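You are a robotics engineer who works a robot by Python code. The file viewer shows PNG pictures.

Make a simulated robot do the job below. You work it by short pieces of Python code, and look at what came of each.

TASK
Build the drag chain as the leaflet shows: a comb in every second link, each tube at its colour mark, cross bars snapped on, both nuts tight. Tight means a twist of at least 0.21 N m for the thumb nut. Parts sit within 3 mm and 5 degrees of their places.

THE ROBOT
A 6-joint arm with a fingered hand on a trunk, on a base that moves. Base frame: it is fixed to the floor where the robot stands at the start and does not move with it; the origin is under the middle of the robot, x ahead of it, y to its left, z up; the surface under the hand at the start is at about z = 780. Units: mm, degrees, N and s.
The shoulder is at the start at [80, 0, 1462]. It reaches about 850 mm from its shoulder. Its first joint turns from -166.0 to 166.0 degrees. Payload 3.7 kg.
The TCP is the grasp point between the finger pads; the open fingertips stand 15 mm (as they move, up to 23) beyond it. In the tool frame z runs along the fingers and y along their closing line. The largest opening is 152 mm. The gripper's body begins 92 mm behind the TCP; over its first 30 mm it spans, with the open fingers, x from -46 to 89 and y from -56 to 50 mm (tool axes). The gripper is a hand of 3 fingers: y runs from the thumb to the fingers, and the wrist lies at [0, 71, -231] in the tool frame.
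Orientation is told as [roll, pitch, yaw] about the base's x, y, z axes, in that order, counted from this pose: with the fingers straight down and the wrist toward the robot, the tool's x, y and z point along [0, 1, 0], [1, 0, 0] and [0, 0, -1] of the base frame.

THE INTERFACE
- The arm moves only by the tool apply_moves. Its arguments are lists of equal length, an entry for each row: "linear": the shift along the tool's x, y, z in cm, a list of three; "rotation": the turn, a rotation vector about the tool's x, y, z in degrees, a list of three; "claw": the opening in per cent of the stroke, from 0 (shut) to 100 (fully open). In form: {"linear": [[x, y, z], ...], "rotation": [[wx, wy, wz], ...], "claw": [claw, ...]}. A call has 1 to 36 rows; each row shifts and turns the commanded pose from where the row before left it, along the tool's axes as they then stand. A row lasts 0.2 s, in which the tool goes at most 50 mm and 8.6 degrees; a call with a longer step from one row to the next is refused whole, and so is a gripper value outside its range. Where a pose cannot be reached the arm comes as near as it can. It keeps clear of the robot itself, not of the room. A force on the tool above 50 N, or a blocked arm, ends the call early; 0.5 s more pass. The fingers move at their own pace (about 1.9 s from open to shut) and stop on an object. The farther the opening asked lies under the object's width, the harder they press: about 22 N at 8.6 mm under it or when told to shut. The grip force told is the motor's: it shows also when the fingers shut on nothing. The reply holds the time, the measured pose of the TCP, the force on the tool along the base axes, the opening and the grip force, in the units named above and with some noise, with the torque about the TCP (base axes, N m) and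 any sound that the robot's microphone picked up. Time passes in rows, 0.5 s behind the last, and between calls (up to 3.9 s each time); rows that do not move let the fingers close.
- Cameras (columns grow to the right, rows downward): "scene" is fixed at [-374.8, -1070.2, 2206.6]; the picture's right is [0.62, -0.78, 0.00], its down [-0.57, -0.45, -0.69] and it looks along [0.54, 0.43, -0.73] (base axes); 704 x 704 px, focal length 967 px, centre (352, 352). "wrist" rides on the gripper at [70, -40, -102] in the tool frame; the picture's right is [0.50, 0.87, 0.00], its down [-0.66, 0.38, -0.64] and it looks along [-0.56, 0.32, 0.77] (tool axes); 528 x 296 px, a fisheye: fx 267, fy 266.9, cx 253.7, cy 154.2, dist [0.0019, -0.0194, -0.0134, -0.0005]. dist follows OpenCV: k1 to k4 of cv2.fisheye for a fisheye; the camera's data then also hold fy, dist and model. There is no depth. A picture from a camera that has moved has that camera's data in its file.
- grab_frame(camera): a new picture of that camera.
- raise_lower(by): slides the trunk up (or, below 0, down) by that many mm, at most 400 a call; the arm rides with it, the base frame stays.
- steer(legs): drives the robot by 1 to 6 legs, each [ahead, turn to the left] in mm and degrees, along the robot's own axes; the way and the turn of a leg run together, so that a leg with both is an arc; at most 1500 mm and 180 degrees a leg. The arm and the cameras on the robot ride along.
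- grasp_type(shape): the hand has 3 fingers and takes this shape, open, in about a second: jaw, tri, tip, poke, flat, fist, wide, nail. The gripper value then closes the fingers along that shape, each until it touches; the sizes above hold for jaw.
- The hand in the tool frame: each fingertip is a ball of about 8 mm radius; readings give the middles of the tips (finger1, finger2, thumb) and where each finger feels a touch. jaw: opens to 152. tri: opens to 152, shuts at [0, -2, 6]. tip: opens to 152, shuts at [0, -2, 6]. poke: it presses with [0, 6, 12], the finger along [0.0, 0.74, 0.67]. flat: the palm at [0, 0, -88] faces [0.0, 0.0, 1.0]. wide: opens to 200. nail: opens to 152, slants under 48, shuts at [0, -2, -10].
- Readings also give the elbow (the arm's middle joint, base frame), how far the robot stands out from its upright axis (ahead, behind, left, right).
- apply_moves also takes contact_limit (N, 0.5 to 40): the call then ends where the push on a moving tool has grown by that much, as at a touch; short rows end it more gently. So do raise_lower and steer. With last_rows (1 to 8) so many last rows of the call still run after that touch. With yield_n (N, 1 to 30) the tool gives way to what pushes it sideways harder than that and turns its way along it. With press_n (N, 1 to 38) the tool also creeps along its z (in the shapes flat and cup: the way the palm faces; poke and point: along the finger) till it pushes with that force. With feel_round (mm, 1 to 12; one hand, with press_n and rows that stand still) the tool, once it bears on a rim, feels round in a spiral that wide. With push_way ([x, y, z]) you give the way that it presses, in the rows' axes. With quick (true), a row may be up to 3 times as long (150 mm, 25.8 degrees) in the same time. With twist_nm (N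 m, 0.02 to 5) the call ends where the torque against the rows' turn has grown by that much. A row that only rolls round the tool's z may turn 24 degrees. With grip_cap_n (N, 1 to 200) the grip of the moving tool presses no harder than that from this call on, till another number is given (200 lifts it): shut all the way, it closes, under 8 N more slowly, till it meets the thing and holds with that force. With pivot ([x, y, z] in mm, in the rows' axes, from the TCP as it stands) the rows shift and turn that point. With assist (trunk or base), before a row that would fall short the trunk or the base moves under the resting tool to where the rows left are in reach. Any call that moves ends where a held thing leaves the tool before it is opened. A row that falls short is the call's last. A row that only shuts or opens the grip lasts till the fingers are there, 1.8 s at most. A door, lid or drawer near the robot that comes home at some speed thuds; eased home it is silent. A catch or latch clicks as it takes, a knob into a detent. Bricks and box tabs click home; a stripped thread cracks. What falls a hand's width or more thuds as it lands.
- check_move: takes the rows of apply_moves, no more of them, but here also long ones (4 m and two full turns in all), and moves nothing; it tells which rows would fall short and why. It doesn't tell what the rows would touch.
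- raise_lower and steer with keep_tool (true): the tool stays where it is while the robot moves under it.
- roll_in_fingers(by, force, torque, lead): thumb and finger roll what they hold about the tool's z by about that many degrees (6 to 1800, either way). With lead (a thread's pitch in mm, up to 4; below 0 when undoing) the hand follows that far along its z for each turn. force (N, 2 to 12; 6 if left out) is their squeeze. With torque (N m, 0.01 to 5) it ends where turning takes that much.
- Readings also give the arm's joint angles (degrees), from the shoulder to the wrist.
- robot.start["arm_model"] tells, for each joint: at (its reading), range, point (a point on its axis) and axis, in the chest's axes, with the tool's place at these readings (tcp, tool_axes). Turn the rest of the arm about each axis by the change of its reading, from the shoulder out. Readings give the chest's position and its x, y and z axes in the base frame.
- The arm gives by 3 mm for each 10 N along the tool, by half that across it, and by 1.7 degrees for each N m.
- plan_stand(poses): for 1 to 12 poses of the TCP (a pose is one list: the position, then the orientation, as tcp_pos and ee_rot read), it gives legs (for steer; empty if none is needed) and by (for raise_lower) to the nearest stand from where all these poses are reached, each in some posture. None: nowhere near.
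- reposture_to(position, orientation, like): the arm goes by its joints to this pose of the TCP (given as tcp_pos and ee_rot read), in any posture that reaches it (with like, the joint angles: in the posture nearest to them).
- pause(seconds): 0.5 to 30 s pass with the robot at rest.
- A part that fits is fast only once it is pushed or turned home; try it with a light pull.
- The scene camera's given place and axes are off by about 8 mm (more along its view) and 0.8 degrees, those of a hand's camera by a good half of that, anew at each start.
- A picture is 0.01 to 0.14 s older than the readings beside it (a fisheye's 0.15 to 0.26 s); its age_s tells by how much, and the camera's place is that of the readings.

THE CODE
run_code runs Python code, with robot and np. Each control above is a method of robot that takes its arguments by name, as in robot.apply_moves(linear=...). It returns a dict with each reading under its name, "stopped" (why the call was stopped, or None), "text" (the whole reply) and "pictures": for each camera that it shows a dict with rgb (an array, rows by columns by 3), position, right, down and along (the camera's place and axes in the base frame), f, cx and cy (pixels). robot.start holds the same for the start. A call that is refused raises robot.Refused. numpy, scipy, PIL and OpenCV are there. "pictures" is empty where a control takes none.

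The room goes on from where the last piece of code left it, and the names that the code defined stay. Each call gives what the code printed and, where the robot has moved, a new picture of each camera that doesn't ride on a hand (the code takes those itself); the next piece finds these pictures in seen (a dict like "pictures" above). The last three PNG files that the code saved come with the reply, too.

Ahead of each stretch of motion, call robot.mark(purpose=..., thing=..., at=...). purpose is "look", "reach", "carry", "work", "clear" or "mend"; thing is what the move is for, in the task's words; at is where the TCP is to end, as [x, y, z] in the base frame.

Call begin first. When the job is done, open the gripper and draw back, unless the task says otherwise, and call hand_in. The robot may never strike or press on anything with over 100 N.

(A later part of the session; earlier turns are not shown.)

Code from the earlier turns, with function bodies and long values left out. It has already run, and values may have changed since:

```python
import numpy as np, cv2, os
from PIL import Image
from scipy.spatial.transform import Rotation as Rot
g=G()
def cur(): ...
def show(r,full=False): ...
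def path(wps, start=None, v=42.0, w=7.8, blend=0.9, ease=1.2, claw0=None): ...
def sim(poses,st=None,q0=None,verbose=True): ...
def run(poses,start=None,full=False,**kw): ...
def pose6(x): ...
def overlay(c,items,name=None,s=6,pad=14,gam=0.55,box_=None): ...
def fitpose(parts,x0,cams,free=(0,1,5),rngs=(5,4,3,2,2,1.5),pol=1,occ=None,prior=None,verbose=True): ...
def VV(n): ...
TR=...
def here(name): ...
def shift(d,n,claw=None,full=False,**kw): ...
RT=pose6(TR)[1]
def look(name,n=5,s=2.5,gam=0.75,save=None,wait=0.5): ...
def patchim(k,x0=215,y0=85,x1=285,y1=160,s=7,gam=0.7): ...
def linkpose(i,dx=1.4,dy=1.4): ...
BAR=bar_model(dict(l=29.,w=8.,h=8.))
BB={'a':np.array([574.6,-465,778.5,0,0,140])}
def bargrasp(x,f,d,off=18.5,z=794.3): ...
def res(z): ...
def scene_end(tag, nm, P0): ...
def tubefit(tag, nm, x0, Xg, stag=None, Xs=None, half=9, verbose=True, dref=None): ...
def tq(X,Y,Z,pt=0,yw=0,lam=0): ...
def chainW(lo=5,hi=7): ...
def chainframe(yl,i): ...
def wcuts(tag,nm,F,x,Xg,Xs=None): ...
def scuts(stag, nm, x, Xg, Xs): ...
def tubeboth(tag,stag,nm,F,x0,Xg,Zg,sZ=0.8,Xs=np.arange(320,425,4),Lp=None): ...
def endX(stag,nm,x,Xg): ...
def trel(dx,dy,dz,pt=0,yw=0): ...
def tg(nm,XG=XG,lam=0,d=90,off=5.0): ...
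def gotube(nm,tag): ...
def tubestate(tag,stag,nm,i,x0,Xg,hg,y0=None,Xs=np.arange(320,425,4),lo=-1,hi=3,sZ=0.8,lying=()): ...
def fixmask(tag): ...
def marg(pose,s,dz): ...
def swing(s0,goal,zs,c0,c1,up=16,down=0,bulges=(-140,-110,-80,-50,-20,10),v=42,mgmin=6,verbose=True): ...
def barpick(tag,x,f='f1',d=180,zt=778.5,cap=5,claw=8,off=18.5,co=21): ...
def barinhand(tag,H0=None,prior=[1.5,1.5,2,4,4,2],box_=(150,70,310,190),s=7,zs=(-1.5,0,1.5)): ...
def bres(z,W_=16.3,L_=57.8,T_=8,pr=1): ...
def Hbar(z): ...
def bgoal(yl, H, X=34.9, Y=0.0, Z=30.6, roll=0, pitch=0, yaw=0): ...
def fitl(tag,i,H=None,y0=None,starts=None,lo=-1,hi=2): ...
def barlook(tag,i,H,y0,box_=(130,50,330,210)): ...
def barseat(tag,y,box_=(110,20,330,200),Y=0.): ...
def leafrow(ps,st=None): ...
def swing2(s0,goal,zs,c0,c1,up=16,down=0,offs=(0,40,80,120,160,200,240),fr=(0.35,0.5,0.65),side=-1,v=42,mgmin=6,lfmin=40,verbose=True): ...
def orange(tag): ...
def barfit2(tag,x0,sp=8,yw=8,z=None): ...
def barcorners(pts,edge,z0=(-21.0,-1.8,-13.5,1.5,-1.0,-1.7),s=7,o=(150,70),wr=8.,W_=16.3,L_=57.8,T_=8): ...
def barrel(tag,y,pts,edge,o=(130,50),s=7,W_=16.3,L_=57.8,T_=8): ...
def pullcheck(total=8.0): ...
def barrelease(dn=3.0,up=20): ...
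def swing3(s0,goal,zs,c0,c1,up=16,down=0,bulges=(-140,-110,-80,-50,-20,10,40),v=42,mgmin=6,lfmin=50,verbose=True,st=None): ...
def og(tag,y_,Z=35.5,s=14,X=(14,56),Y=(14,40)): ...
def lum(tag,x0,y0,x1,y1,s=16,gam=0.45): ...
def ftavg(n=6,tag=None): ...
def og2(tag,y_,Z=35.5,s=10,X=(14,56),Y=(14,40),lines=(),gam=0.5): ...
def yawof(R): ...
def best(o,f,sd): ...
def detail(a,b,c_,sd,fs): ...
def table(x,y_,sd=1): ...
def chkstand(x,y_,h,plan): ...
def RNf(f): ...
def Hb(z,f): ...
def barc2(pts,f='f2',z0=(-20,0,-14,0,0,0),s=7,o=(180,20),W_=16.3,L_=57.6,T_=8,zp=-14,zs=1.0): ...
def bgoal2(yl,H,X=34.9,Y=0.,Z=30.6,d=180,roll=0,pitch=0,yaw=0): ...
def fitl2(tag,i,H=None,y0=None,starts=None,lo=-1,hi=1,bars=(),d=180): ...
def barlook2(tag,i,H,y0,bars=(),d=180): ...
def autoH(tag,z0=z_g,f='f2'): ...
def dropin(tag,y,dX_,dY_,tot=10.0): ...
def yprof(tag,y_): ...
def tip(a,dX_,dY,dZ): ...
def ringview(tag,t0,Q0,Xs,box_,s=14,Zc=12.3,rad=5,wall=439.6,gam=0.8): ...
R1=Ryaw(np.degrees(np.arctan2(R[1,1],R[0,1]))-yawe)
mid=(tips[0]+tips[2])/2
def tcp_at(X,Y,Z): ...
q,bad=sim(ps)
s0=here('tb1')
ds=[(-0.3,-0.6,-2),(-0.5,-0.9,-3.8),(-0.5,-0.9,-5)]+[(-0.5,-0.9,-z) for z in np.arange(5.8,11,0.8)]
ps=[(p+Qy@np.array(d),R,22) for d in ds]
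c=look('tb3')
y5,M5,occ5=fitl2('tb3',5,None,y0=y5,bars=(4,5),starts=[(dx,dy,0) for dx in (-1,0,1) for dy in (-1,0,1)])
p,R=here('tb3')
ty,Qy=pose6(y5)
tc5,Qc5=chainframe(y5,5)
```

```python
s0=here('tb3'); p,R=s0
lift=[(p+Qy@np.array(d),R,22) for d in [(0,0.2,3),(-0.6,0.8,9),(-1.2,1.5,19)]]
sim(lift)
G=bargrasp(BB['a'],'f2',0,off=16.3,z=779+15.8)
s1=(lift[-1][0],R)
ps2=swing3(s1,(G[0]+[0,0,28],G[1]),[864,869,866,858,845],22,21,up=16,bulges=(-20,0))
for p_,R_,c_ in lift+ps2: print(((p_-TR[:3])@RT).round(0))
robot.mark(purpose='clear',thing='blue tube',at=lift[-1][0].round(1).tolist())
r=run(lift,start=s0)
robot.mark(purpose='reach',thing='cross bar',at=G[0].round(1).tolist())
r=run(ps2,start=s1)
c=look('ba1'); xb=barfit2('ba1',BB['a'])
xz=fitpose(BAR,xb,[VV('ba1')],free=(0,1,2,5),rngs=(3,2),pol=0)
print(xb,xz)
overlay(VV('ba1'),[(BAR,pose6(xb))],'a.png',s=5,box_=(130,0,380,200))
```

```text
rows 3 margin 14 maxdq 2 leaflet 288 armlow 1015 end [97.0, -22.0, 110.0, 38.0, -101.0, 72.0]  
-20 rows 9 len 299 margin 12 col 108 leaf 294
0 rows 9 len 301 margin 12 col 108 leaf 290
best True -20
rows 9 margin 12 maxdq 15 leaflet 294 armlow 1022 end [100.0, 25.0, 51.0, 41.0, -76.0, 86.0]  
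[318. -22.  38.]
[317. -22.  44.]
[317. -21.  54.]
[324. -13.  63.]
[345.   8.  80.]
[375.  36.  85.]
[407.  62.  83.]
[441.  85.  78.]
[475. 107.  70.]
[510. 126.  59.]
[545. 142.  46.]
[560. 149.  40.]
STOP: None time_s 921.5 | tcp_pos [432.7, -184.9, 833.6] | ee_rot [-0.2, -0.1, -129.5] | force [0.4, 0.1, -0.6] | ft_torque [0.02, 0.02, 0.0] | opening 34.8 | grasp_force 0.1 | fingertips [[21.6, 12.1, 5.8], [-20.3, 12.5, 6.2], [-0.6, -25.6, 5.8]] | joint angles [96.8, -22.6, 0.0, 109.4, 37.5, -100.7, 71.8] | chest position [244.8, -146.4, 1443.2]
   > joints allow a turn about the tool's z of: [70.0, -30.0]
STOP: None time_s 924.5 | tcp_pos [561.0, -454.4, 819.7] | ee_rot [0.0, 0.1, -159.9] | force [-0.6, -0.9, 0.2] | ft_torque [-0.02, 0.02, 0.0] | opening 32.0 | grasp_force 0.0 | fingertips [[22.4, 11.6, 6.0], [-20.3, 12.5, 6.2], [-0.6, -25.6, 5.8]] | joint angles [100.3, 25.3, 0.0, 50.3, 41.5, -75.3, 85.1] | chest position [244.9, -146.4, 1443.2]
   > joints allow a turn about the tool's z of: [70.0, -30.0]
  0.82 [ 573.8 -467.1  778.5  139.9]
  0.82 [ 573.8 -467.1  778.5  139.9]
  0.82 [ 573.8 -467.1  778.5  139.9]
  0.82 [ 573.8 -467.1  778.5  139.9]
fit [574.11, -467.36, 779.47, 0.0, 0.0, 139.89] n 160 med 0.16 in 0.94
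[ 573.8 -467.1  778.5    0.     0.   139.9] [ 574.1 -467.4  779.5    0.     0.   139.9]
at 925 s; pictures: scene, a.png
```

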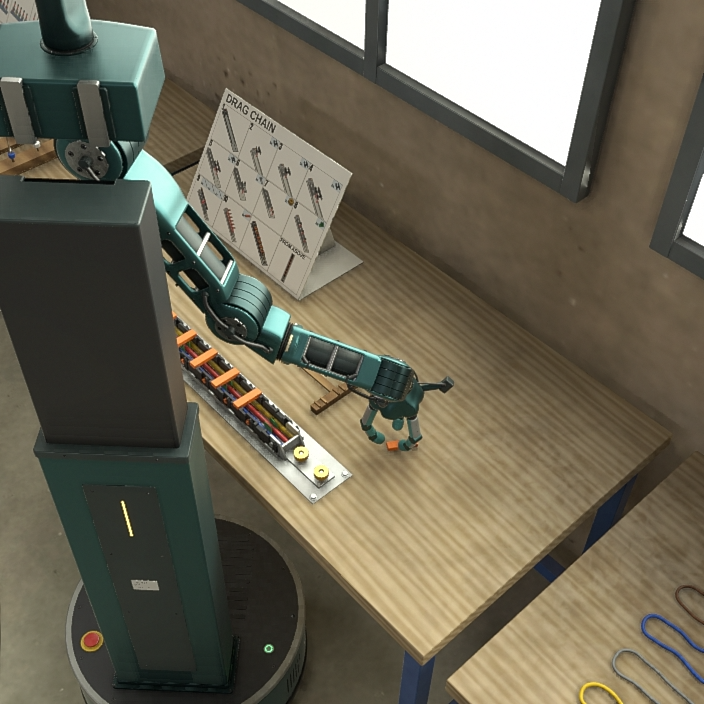

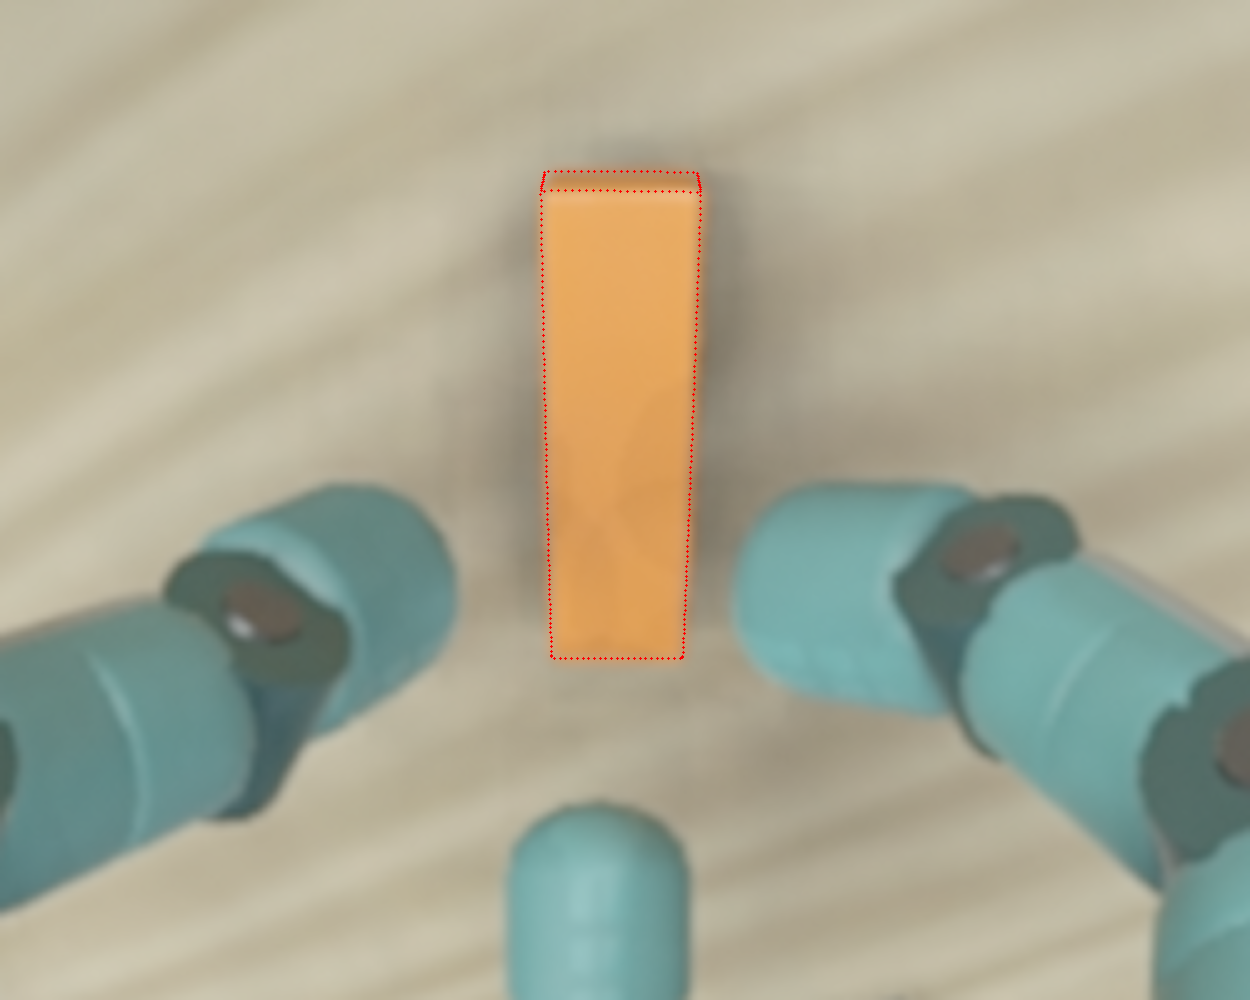

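```python
r=barpick('ba1',xz,f='f2',d=0,zt=779.3,cap=5.5,off=16.5); g.claw=8
c=look('ba2'); print(g.last.get('mean force'),g.last['grasp_force'],g.last.get('touch'))
z_a=autoH('ba2'); H=Hb(z_a,'f2'); p,R=here('ba2')
overlay(VV('ba2'),[(BAR,(p+R@H[0],R@H[1]))],'a.png',s=5,box_=(130,0,380,200))
```

```text
rows 9 margin 32 maxdq 3 leaflet 393 armlow 999 end [100.0, 30.0, 34.0, 44.0, -67.0, 77.0]  
STOP: None time_s 928.5 | tcp_pos [561.5, -453.9, 795.3] | ee_rot [0.1, -0.2, -160.3] | force [-0.4, 0.9, 0.4] | ft_torque [0.01, -0.02, 0.0] | opening 18.6 | grasp_force 5.0 | fingertips [[15.0, 7.8, 6.9], [-14.6, 8.1, 6.2], [0.6, -16.4, 6.0]] | joint angles [100.2, 28.3, 0.0, 39.3, 42.9, -68.8, 79.9] | chest position [244.8, -146.5, 1443.1]
   > mean force: [0.31, -0.1, 1.21]
   > touch: [[11.3, 2.5, 5.9], [-9.5, 4.6, 5.4], [3.3, -12.8, 8.5]]
   > joints allow a turn about the tool's z of: [70.0, -10.0]
   > a touch in row 10; it went on from row 11
[-0.26, -0.13, 0.46] 3.7 [[10.6, 2.5, 4.8], [-7.8, 4.4, 4.8], [2.0, -11.2, 5.3]]
in hand [-16.81, 0.21, -14.81, 0.5, -3.04, -1.45]
at 929 s; pictures: scene, a.png
```

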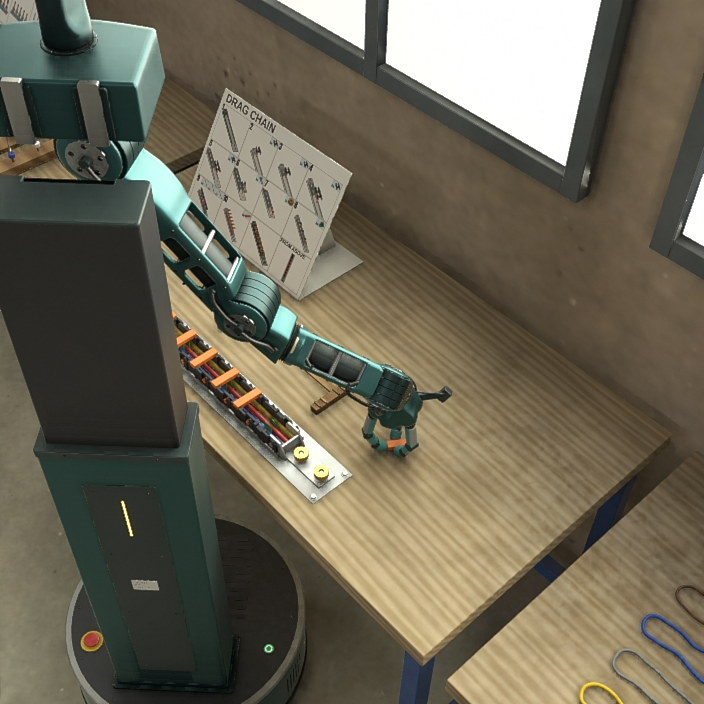

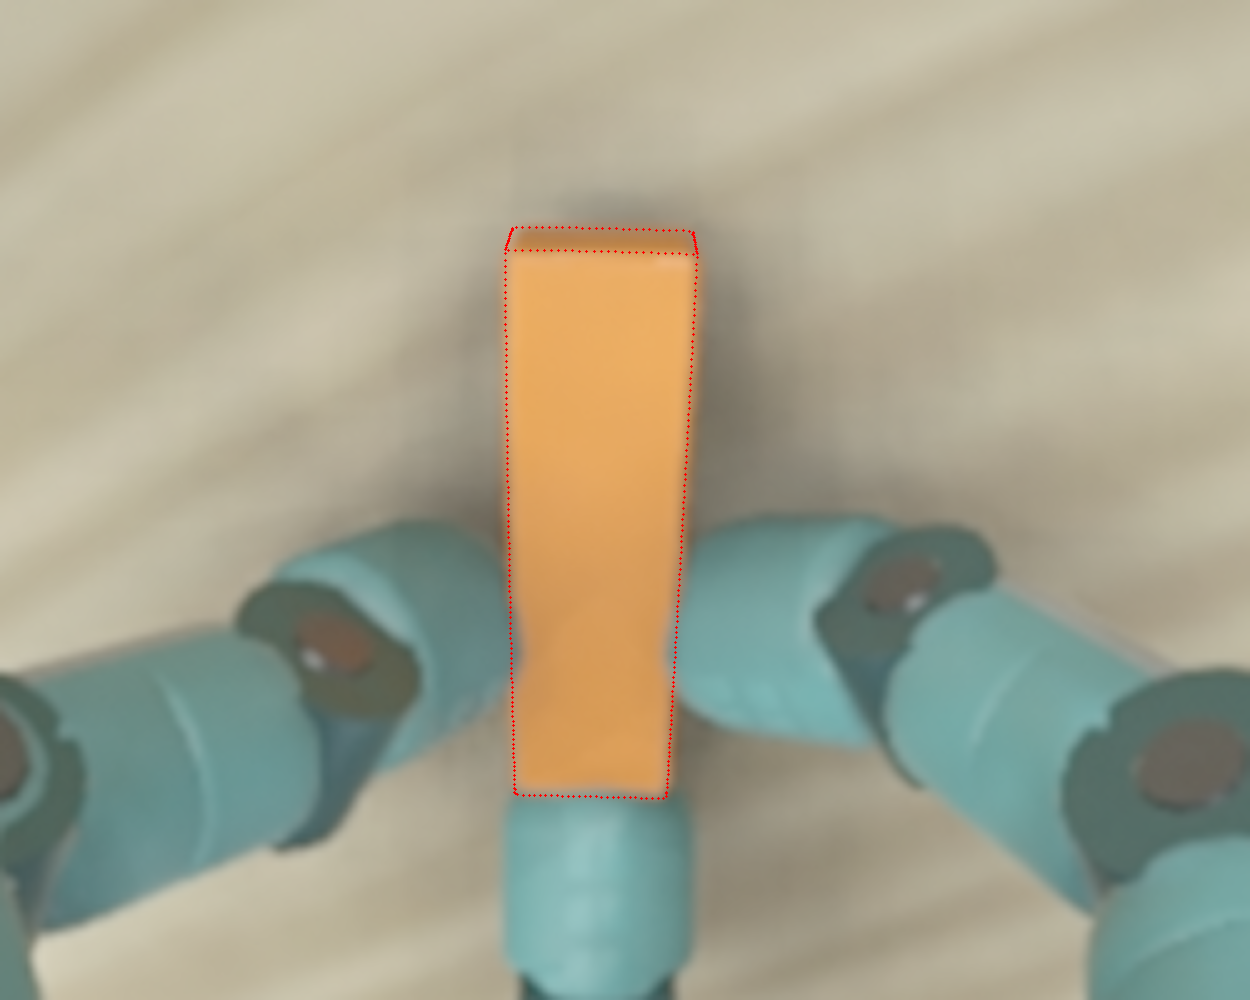

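```python
ty,Qy=pose6(y5); y6=np.r_[ty+Qy@[69.7,0,0],y5[3:]]; y6[2]=782.3; print(y6,linkpose(6,0.5,0.3))
y6=linkpose(6,0.3,0.2)
z_l=z_a.copy(); z_l[3]=0; z_l[4]=0; Hl=Hb(z_l,'f2')
goal=bgoal2(y6,Hl,X=35,Y=0,Z=45)
print(goal[0],Rot.from_matrix(goal[1]).as_euler('xyz',degrees=True), g.last['trunk travel left (down, up)'])
robot.mark(purpose='carry',thing='cross bar',at=bgoal2(y6,Hl,X=35,Y=0,Z=30.6)[0].round(1).tolist())
r=show(robot.raise_lower(by=30))
c=look('ba3'); z_a=autoH('ba3',z_a); H=Hb(z_a,'f2'); s0=here('ba3'); p,R=s0
overlay(VV('ba3'),[(BAR,(p+R@H[0],R@H[1]))],'a.png',s=5,box_=(130,0,380,200))
z_l=z_a.copy(); z_l[3]=0; z_l[4]=0; Hl=Hb(z_l,'f2'); goal=bgoal2(y6,Hl,X=35,Y=0,Z=45)
ps=swing3(s0,goal,[842,853,858,858,856],8,8,up=0,down=8,v=38,bulges=(-20,0,20,40))
for p_,R_,c_ in ps: print(((p_-TR[:3])@RT).round(0))
```

```text
[ 449.2 -223.3  782.3    0.     0.   -99.6] [ 450.  -221.7  782.5    0.     0.   -99.4]
[ 427.6 -253.4  842.3] [180.    0.  -37.9] [-804.0, 36.0]
STOP: None time_s 930.1 | tcp_pos [561.7, -454.8, 826.4] | ee_rot [0.1, -0.2, -160.3] | force [0.4, -0.7, -0.2] | ft_torque [0.01, -0.01, -0.03] | opening 19.9 | grasp_force 3.9 | fingertips [[14.2, 8.3, 6.1], [-13.3, 8.0, 5.7], [0.1, -16.8, 5.5]] | joint angles [100.2, 28.4, 0.0, 39.0, 42.9, -68.7, 79.8] | chest position [245.3, -147.3, 1474.4]
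   > touch: [[11.0, 1.9, 5.9], [-8.5, 5.6, 6.7], [2.8, -10.7, 6.2]]
in hand [-16.37, -0.04, -17.77, 0.5, -1.06, -1.38]
-20 rows 8 len 230 margin 9 col 99 leaf 334
0 rows 8 len 231 margin 9 col 99 leaf 334
20 rows 8 len 232 margin 9 col 100 leaf 334
40 rows 8 len 233 margin 9 col 101 leaf 334
best True -20
rows 8 margin 9 maxdq 15 leaflet 334 armlow 1032 end [107.0, -12.0, 97.0, 34.0, -106.0, 61.0]  
[549. 138.  48.]
[523. 114.  58.]
[497.  90.  67.]
[470.  65.  73.]
[443.  40.  75.]
[416.  14.  74.]
[393.  -8.  67.]
[384. -16.  63.]
at 931 s; pictures: scene, a.png
```

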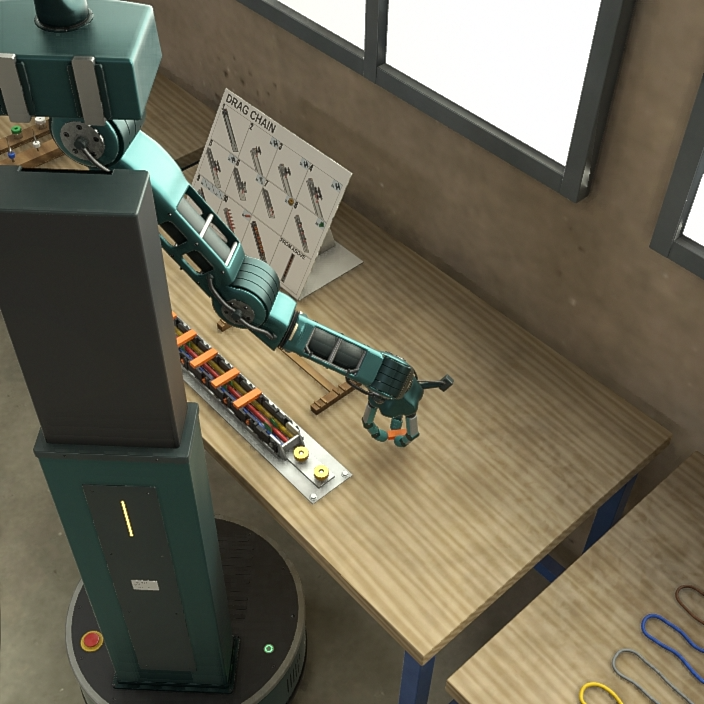

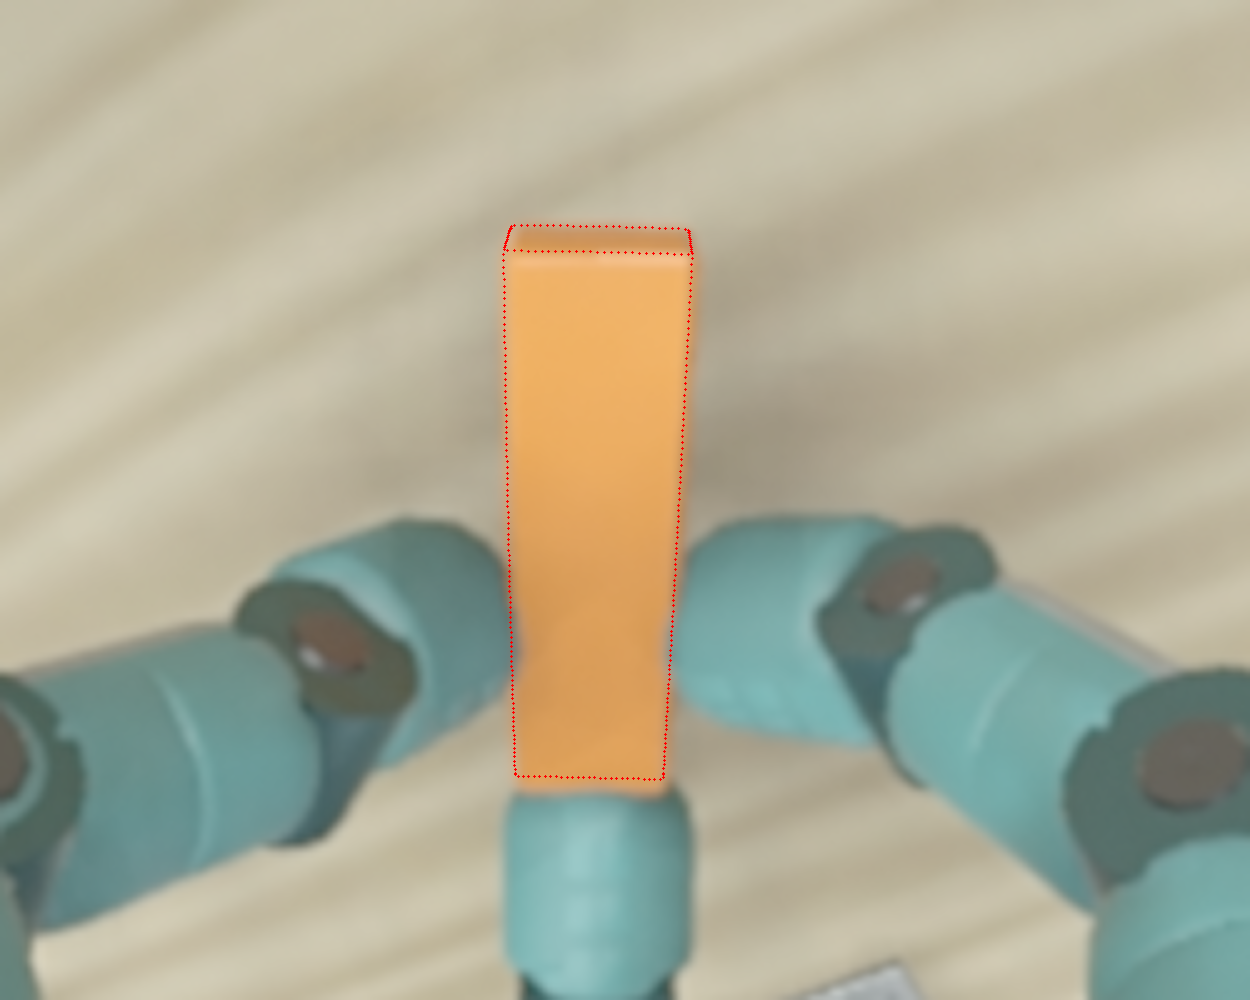

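```python
z_a=np.array([-16.8,0.05,-14.9,0.5,-3.0,-1.42]); H=Hb(z_a,'f2')
z_l=z_a.copy(); z_l[3]=0; z_l[4]=0; Hl=Hb(z_l,'f2'); goal=bgoal2(y6,Hl,X=35,Y=0,Z=45)
ps=swing3(s0,goal,[842,853,858,858,855],8,8,up=0,down=8,v=38,bulges=(-20,0))
r=run(ps,start=s0,grip_cap_n=6)
c=look('ba4'); y,M,occ=fitl2('ba4',6,H,y0=y6,bars=(5,)); p,R=here('ba4')
print(y, autoH('ba4',z_a))
overlay(VV('ba4'),[(M,pose6(y),occ),(BAR,(p+R@H[0],R@H[1]))],'a.png',s=5,box_=(110,0,400,200))
Image.fromarray(patchim('ba4',180,20,330,190,7)).save('b.png')
```

```text
-20 rows 8 len 231 margin 9 col 99 leaf 333
0 rows 8 len 232 margin 9 col 99 leaf 333
best True -20
rows 8 margin 9 maxdq 15 leaflet 333 armlow 1032 end [107.0, -12.0, 96.0, 34.0, -106.0, 61.0]  
STOP: None time_s 932.7 | tcp_pos [426.6, -255.1, 842.8] | ee_rot [-0.1, 0.2, -127.9] | force [1.3, -0.4, -0.7] | ft_torque [-0.01, -0.01, 0.03] | opening 19.0 | grasp_force 4.4 | fingertips [[14.2, 8.3, 6.1], [-13.3, 8.0, 5.7], [0.1, -16.8, 5.5]] | joint angles [107.1, -11.3, 0.0, 96.1, 34.4, -106.3, 60.6] | chest position [245.0, -147.0, 1474.5]
   > touch: [[10.1, 3.4, 6.2], [-7.3, 4.8, 6.2], [2.9, -11.2, 6.0]]
   > joints allow a turn about the tool's z of: [100.0, -20.0]
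  score 0.290 [0.2, -1.02, -1.13, 0.0, 0.0, -0.18]
  score 0.287 [0.02, -1.13, -1.6, 0.0, 0.0, -0.14]
  score 0.287 [0.2, -0.96, -1.1, 0.0, 0.0, -0.21]
  score 0.286 [0.24, -0.92, -1.0, 0.0, 0.0, -0.22]
bar in link [36.06, 1.54, 45.66, -2.94, -0.12, 0.37]
in hand [-18.07, 0.51, -13.87, 0.5, 0.28, -1.41]
[ 448.9 -221.5  781.4    0.     0.   -99.6] [-18.1   0.5 -13.9   0.5   0.3  -1.4]
at 933 s; pictures: scene, a.png, b.png
```

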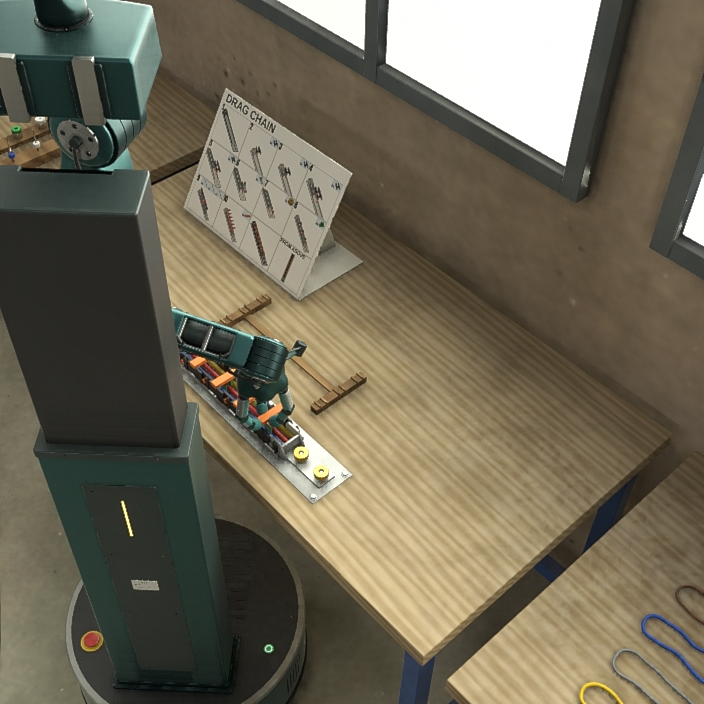

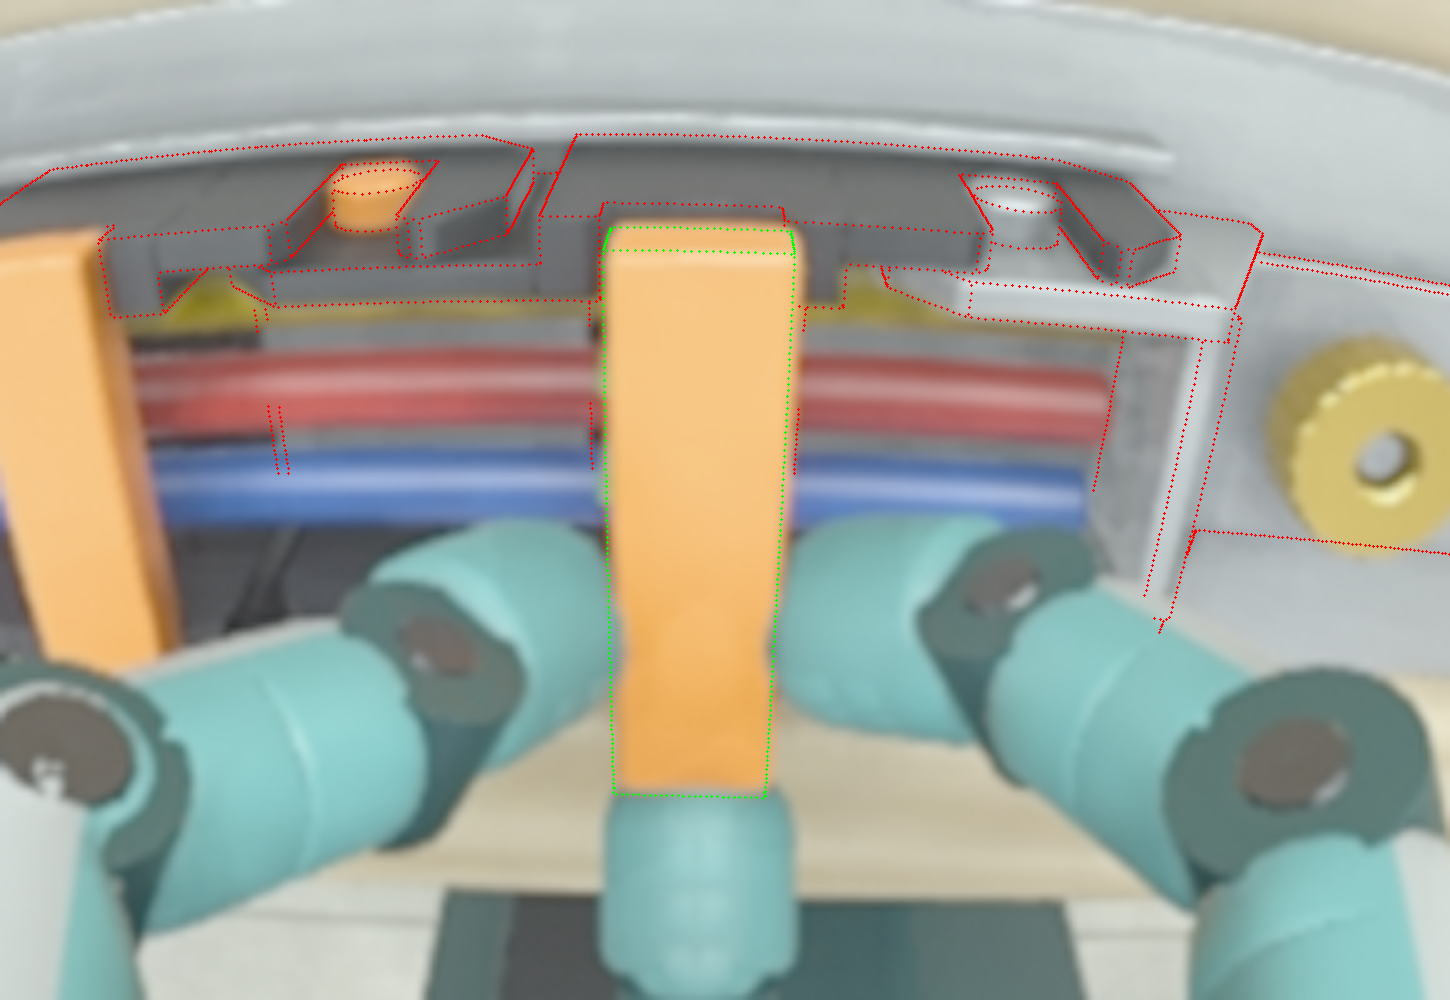

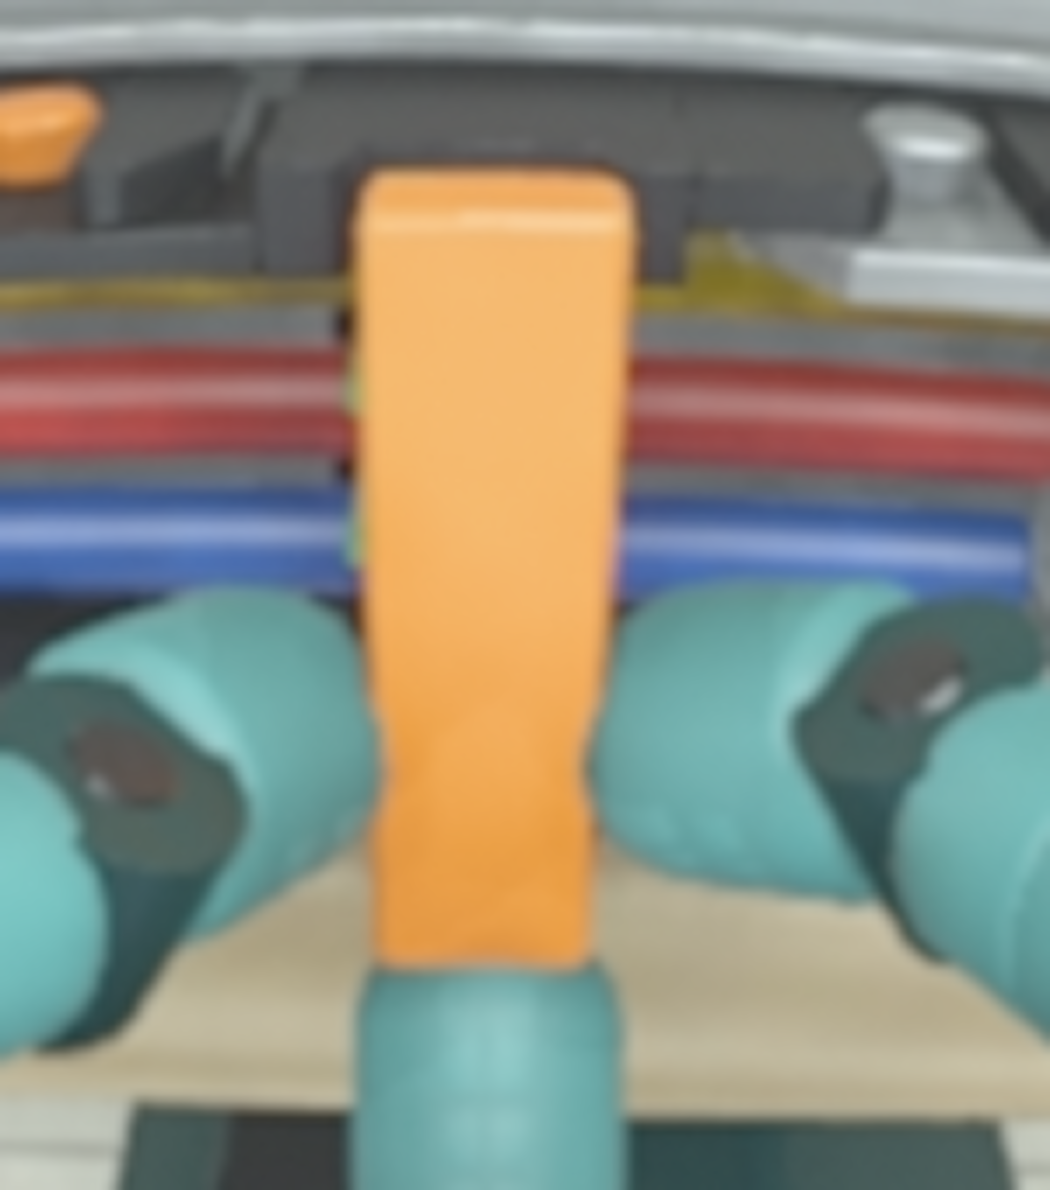

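```python
z_a=np.array([-17.4,0.25,-14.8,0.5,-2.6,-1.42]); H=Hb(z_a,'f2')
z_l=z_a.copy(); z_l[3]=0; z_l[4]=0; Hl=Hb(z_l,'f2')
s0=here('ba4'); G1=bgoal2(y,Hl,X=35.1,Y=-0.2,Z=41); G2=bgoal2(y,Hl,X=35,Y=-0.4,Z=38.2)
ps=path([G1+(8,),G2+(8,)],start=s0,v=2.6,w=1,blend=0.5,ease=0.8); sim(ps); print(len(ps),(G2[0]-s0[0])@pose6(y)[1])
r=run(ps,start=s0,contact_limit=2.5)
y=barlook2('ba5',6,H,y,bars=(5,))
```

```text
rows 4 margin 9 maxdq 1 leaflet 331 armlow 1030 end [107.0, -11.0, 94.0, 34.0, -104.0, 59.0]  
4 [-1.4 -2.5 -7.5]
STOP: None time_s 934.5 | tcp_pos [426.2, -252.0, 838.3] | ee_rot [-0.3, -0.1, -128.3] | force [0.9, -0.2, 0.3] | ft_torque [0.0, -0.05, -0.01] | opening 19.4 | grasp_force 3.9 | fingertips [[14.3, 7.8, 4.6], [-14.0, 7.8, 6.2], [0.1, -16.8, 5.5]] | joint angles [107.0, -11.9, 0.0, 95.3, 33.9, -104.8, 60.5] | chest position [245.0, -146.9, 1474.4]
   > touch: [[10.5, 2.7, 5.0], [-7.8, 5.0, 5.2], [2.1, -11.1, 5.7]]
   > joints allow a turn about the tool's z of: [100.0, -20.0]
  score 0.288 [-0.03, 0.98, -0.3, 0.0, 0.0, 0.1]
  score 0.285 [-0.15, 0.97, -0.39, 0.0, 0.0, 0.11]
  score 0.283 [-0.54, 0.6, -1.61, 0.0, 0.0, 0.14]
  score 0.280 [-0.16, 0.94, -0.45, 0.0, 0.0, 0.11]
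bar in link [33.58, -1.18, 39.53, -2.88, -0.46, -0.29]
tips [[47.3, -10.4, 49.0], [33.7, -34.6, 48.3], [19.0, -10.3, 48.9]] F [0.23, -0.12, -0.47] T [0.05, 0.03, 0.02] grip 3.7
at 935 s; pictures: scene, a.png, b.png
```

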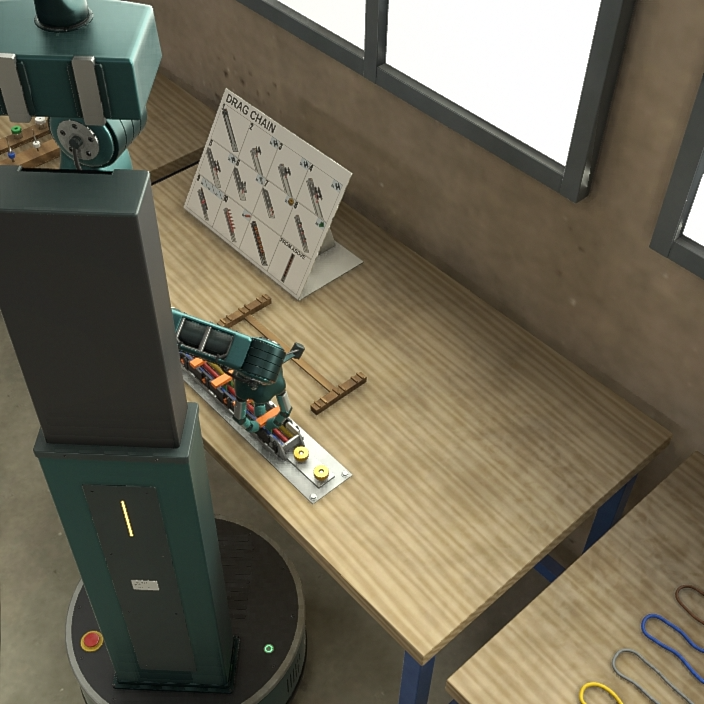

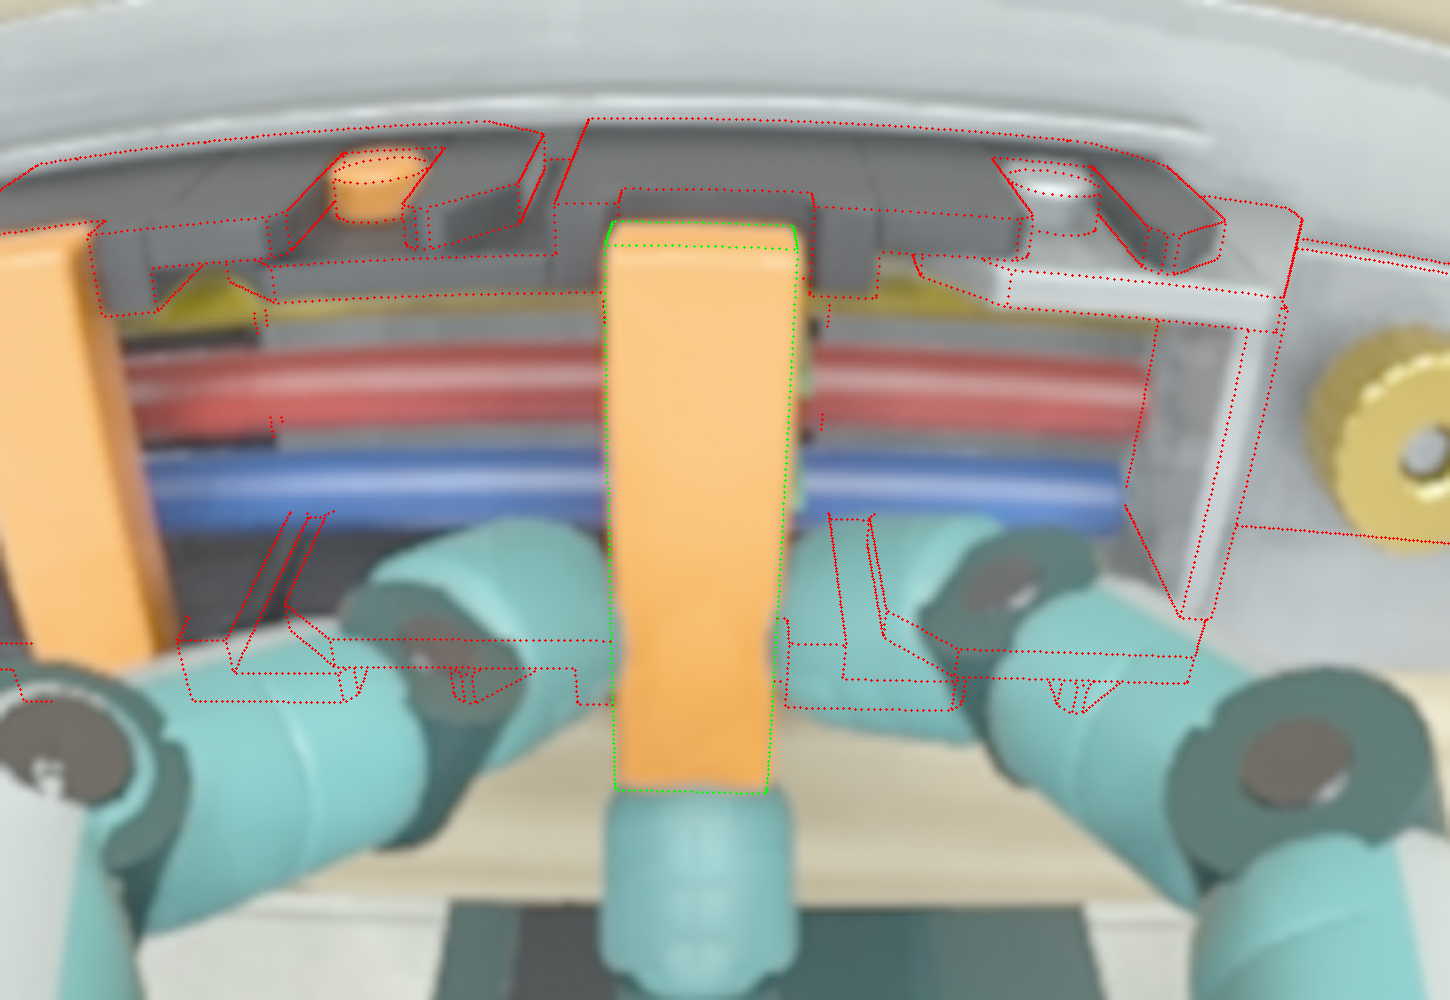

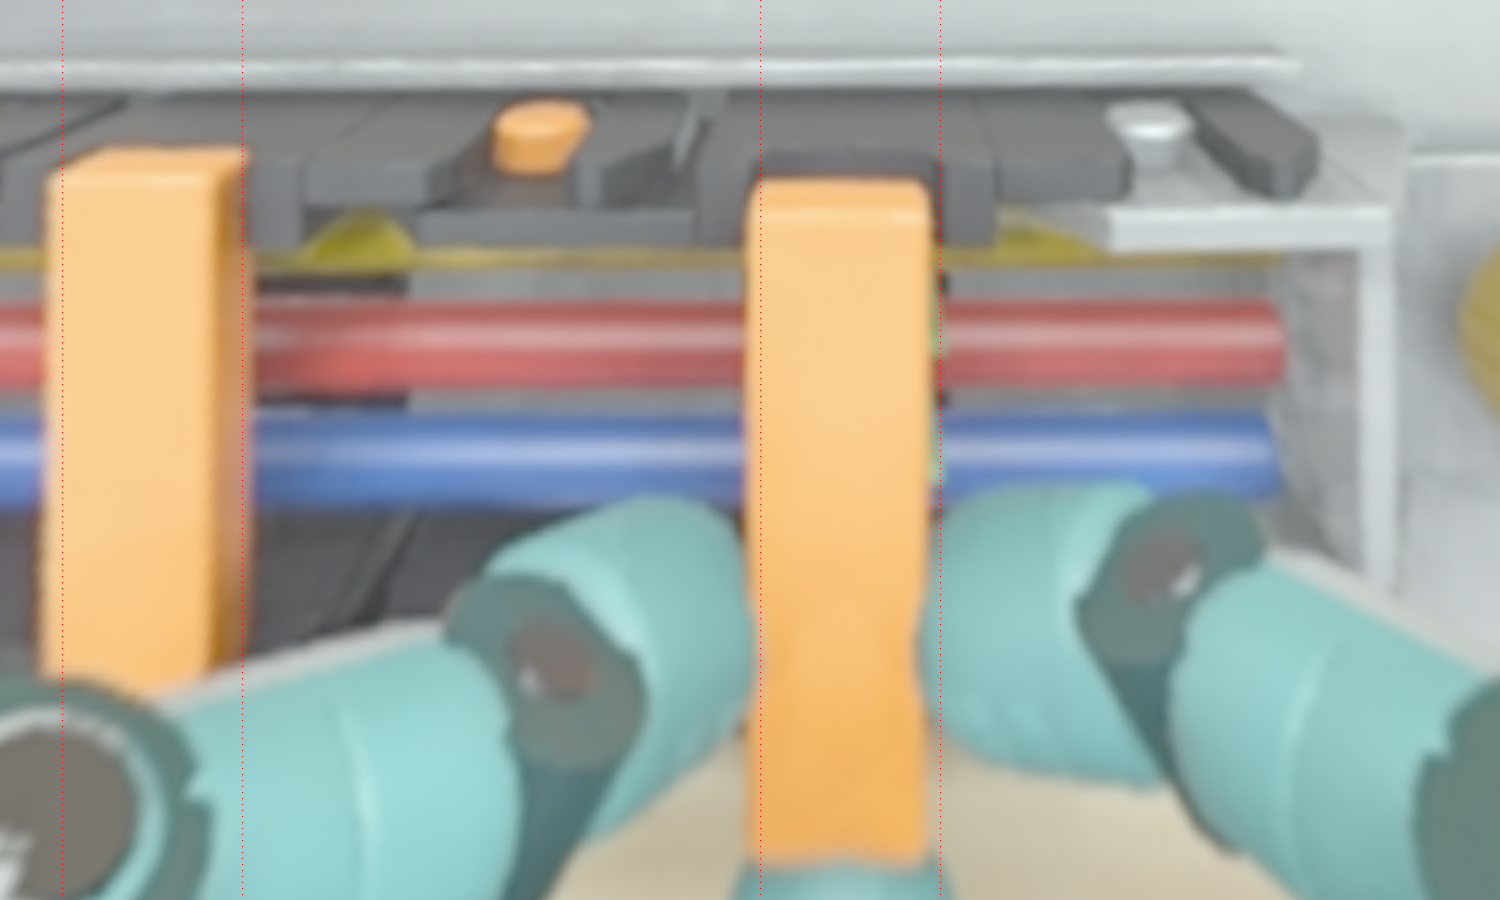

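```python
s0=here('ba5'); p,R=s0; ty,Qy=pose6(y)
ps=[(p+Qy@np.array(d),R,8) for d in [(0.6,0.2,-1.2),(1.0,0.3,-2.3)]]
r=run(ps,start=s0,contact_limit=2.5)
y=barlook2('ba6',6,H,y,bars=(5,)); yprof('ba6',y)
```

```text
STOP: None time_s 935.9 | tcp_pos [424.6, -252.9, 834.1] | ee_rot [-0.3, -0.1, -128.3] | force [0.4, -1.5, 0.2] | ft_torque [-0.02, -0.02, -0.01] | opening 19.2 | grasp_force 4.5 | fingertips [[13.7, 8.0, 5.4], [-14.0, 7.6, 5.3], [0.1, -16.8, 5.5]] | joint angles [107.2, -11.6, 0.0, 94.5, 33.7, -104.4, 60.0] | chest position [245.1, -147.2, 1474.4]
   > touch: [[11.2, 3.4, 5.9], [-8.0, 5.1, 6.3], [2.5, -11.5, 6.3]]
   > joints allow a turn about the tool's z of: [100.0, -20.0]
  score 0.278 [-0.17, 0.6, 0.48, 0.0, 0.0, -0.08]
  score 0.277 [-0.19, 0.72, 0.84, 0.0, 0.0, -0.07]
  score 0.274 [-0.2, 0.66, 0.66, 0.0, 0.0, -0.07]
  score 0.274 [-0.17, 0.57, 0.42, 0.0, 0.0, -0.07]
bar in link [35.35, -0.72, 38.67, -2.89, -0.61, -0.25]
tips [[49.0, -9.9, 48.1], [35.3, -34.0, 48.3], [20.8, -9.9, 48.0]] F [-0.26, 0.31, -0.14] T [0.01, 0.03, -0.02] grip 4.4
ba6 free bottom 27.75  far boss inner 20.13 -> 7.62 | grip top -38.00 near boss -29.60 -> -8.40
at 936 s; pictures: scene, a.png, b.png
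```

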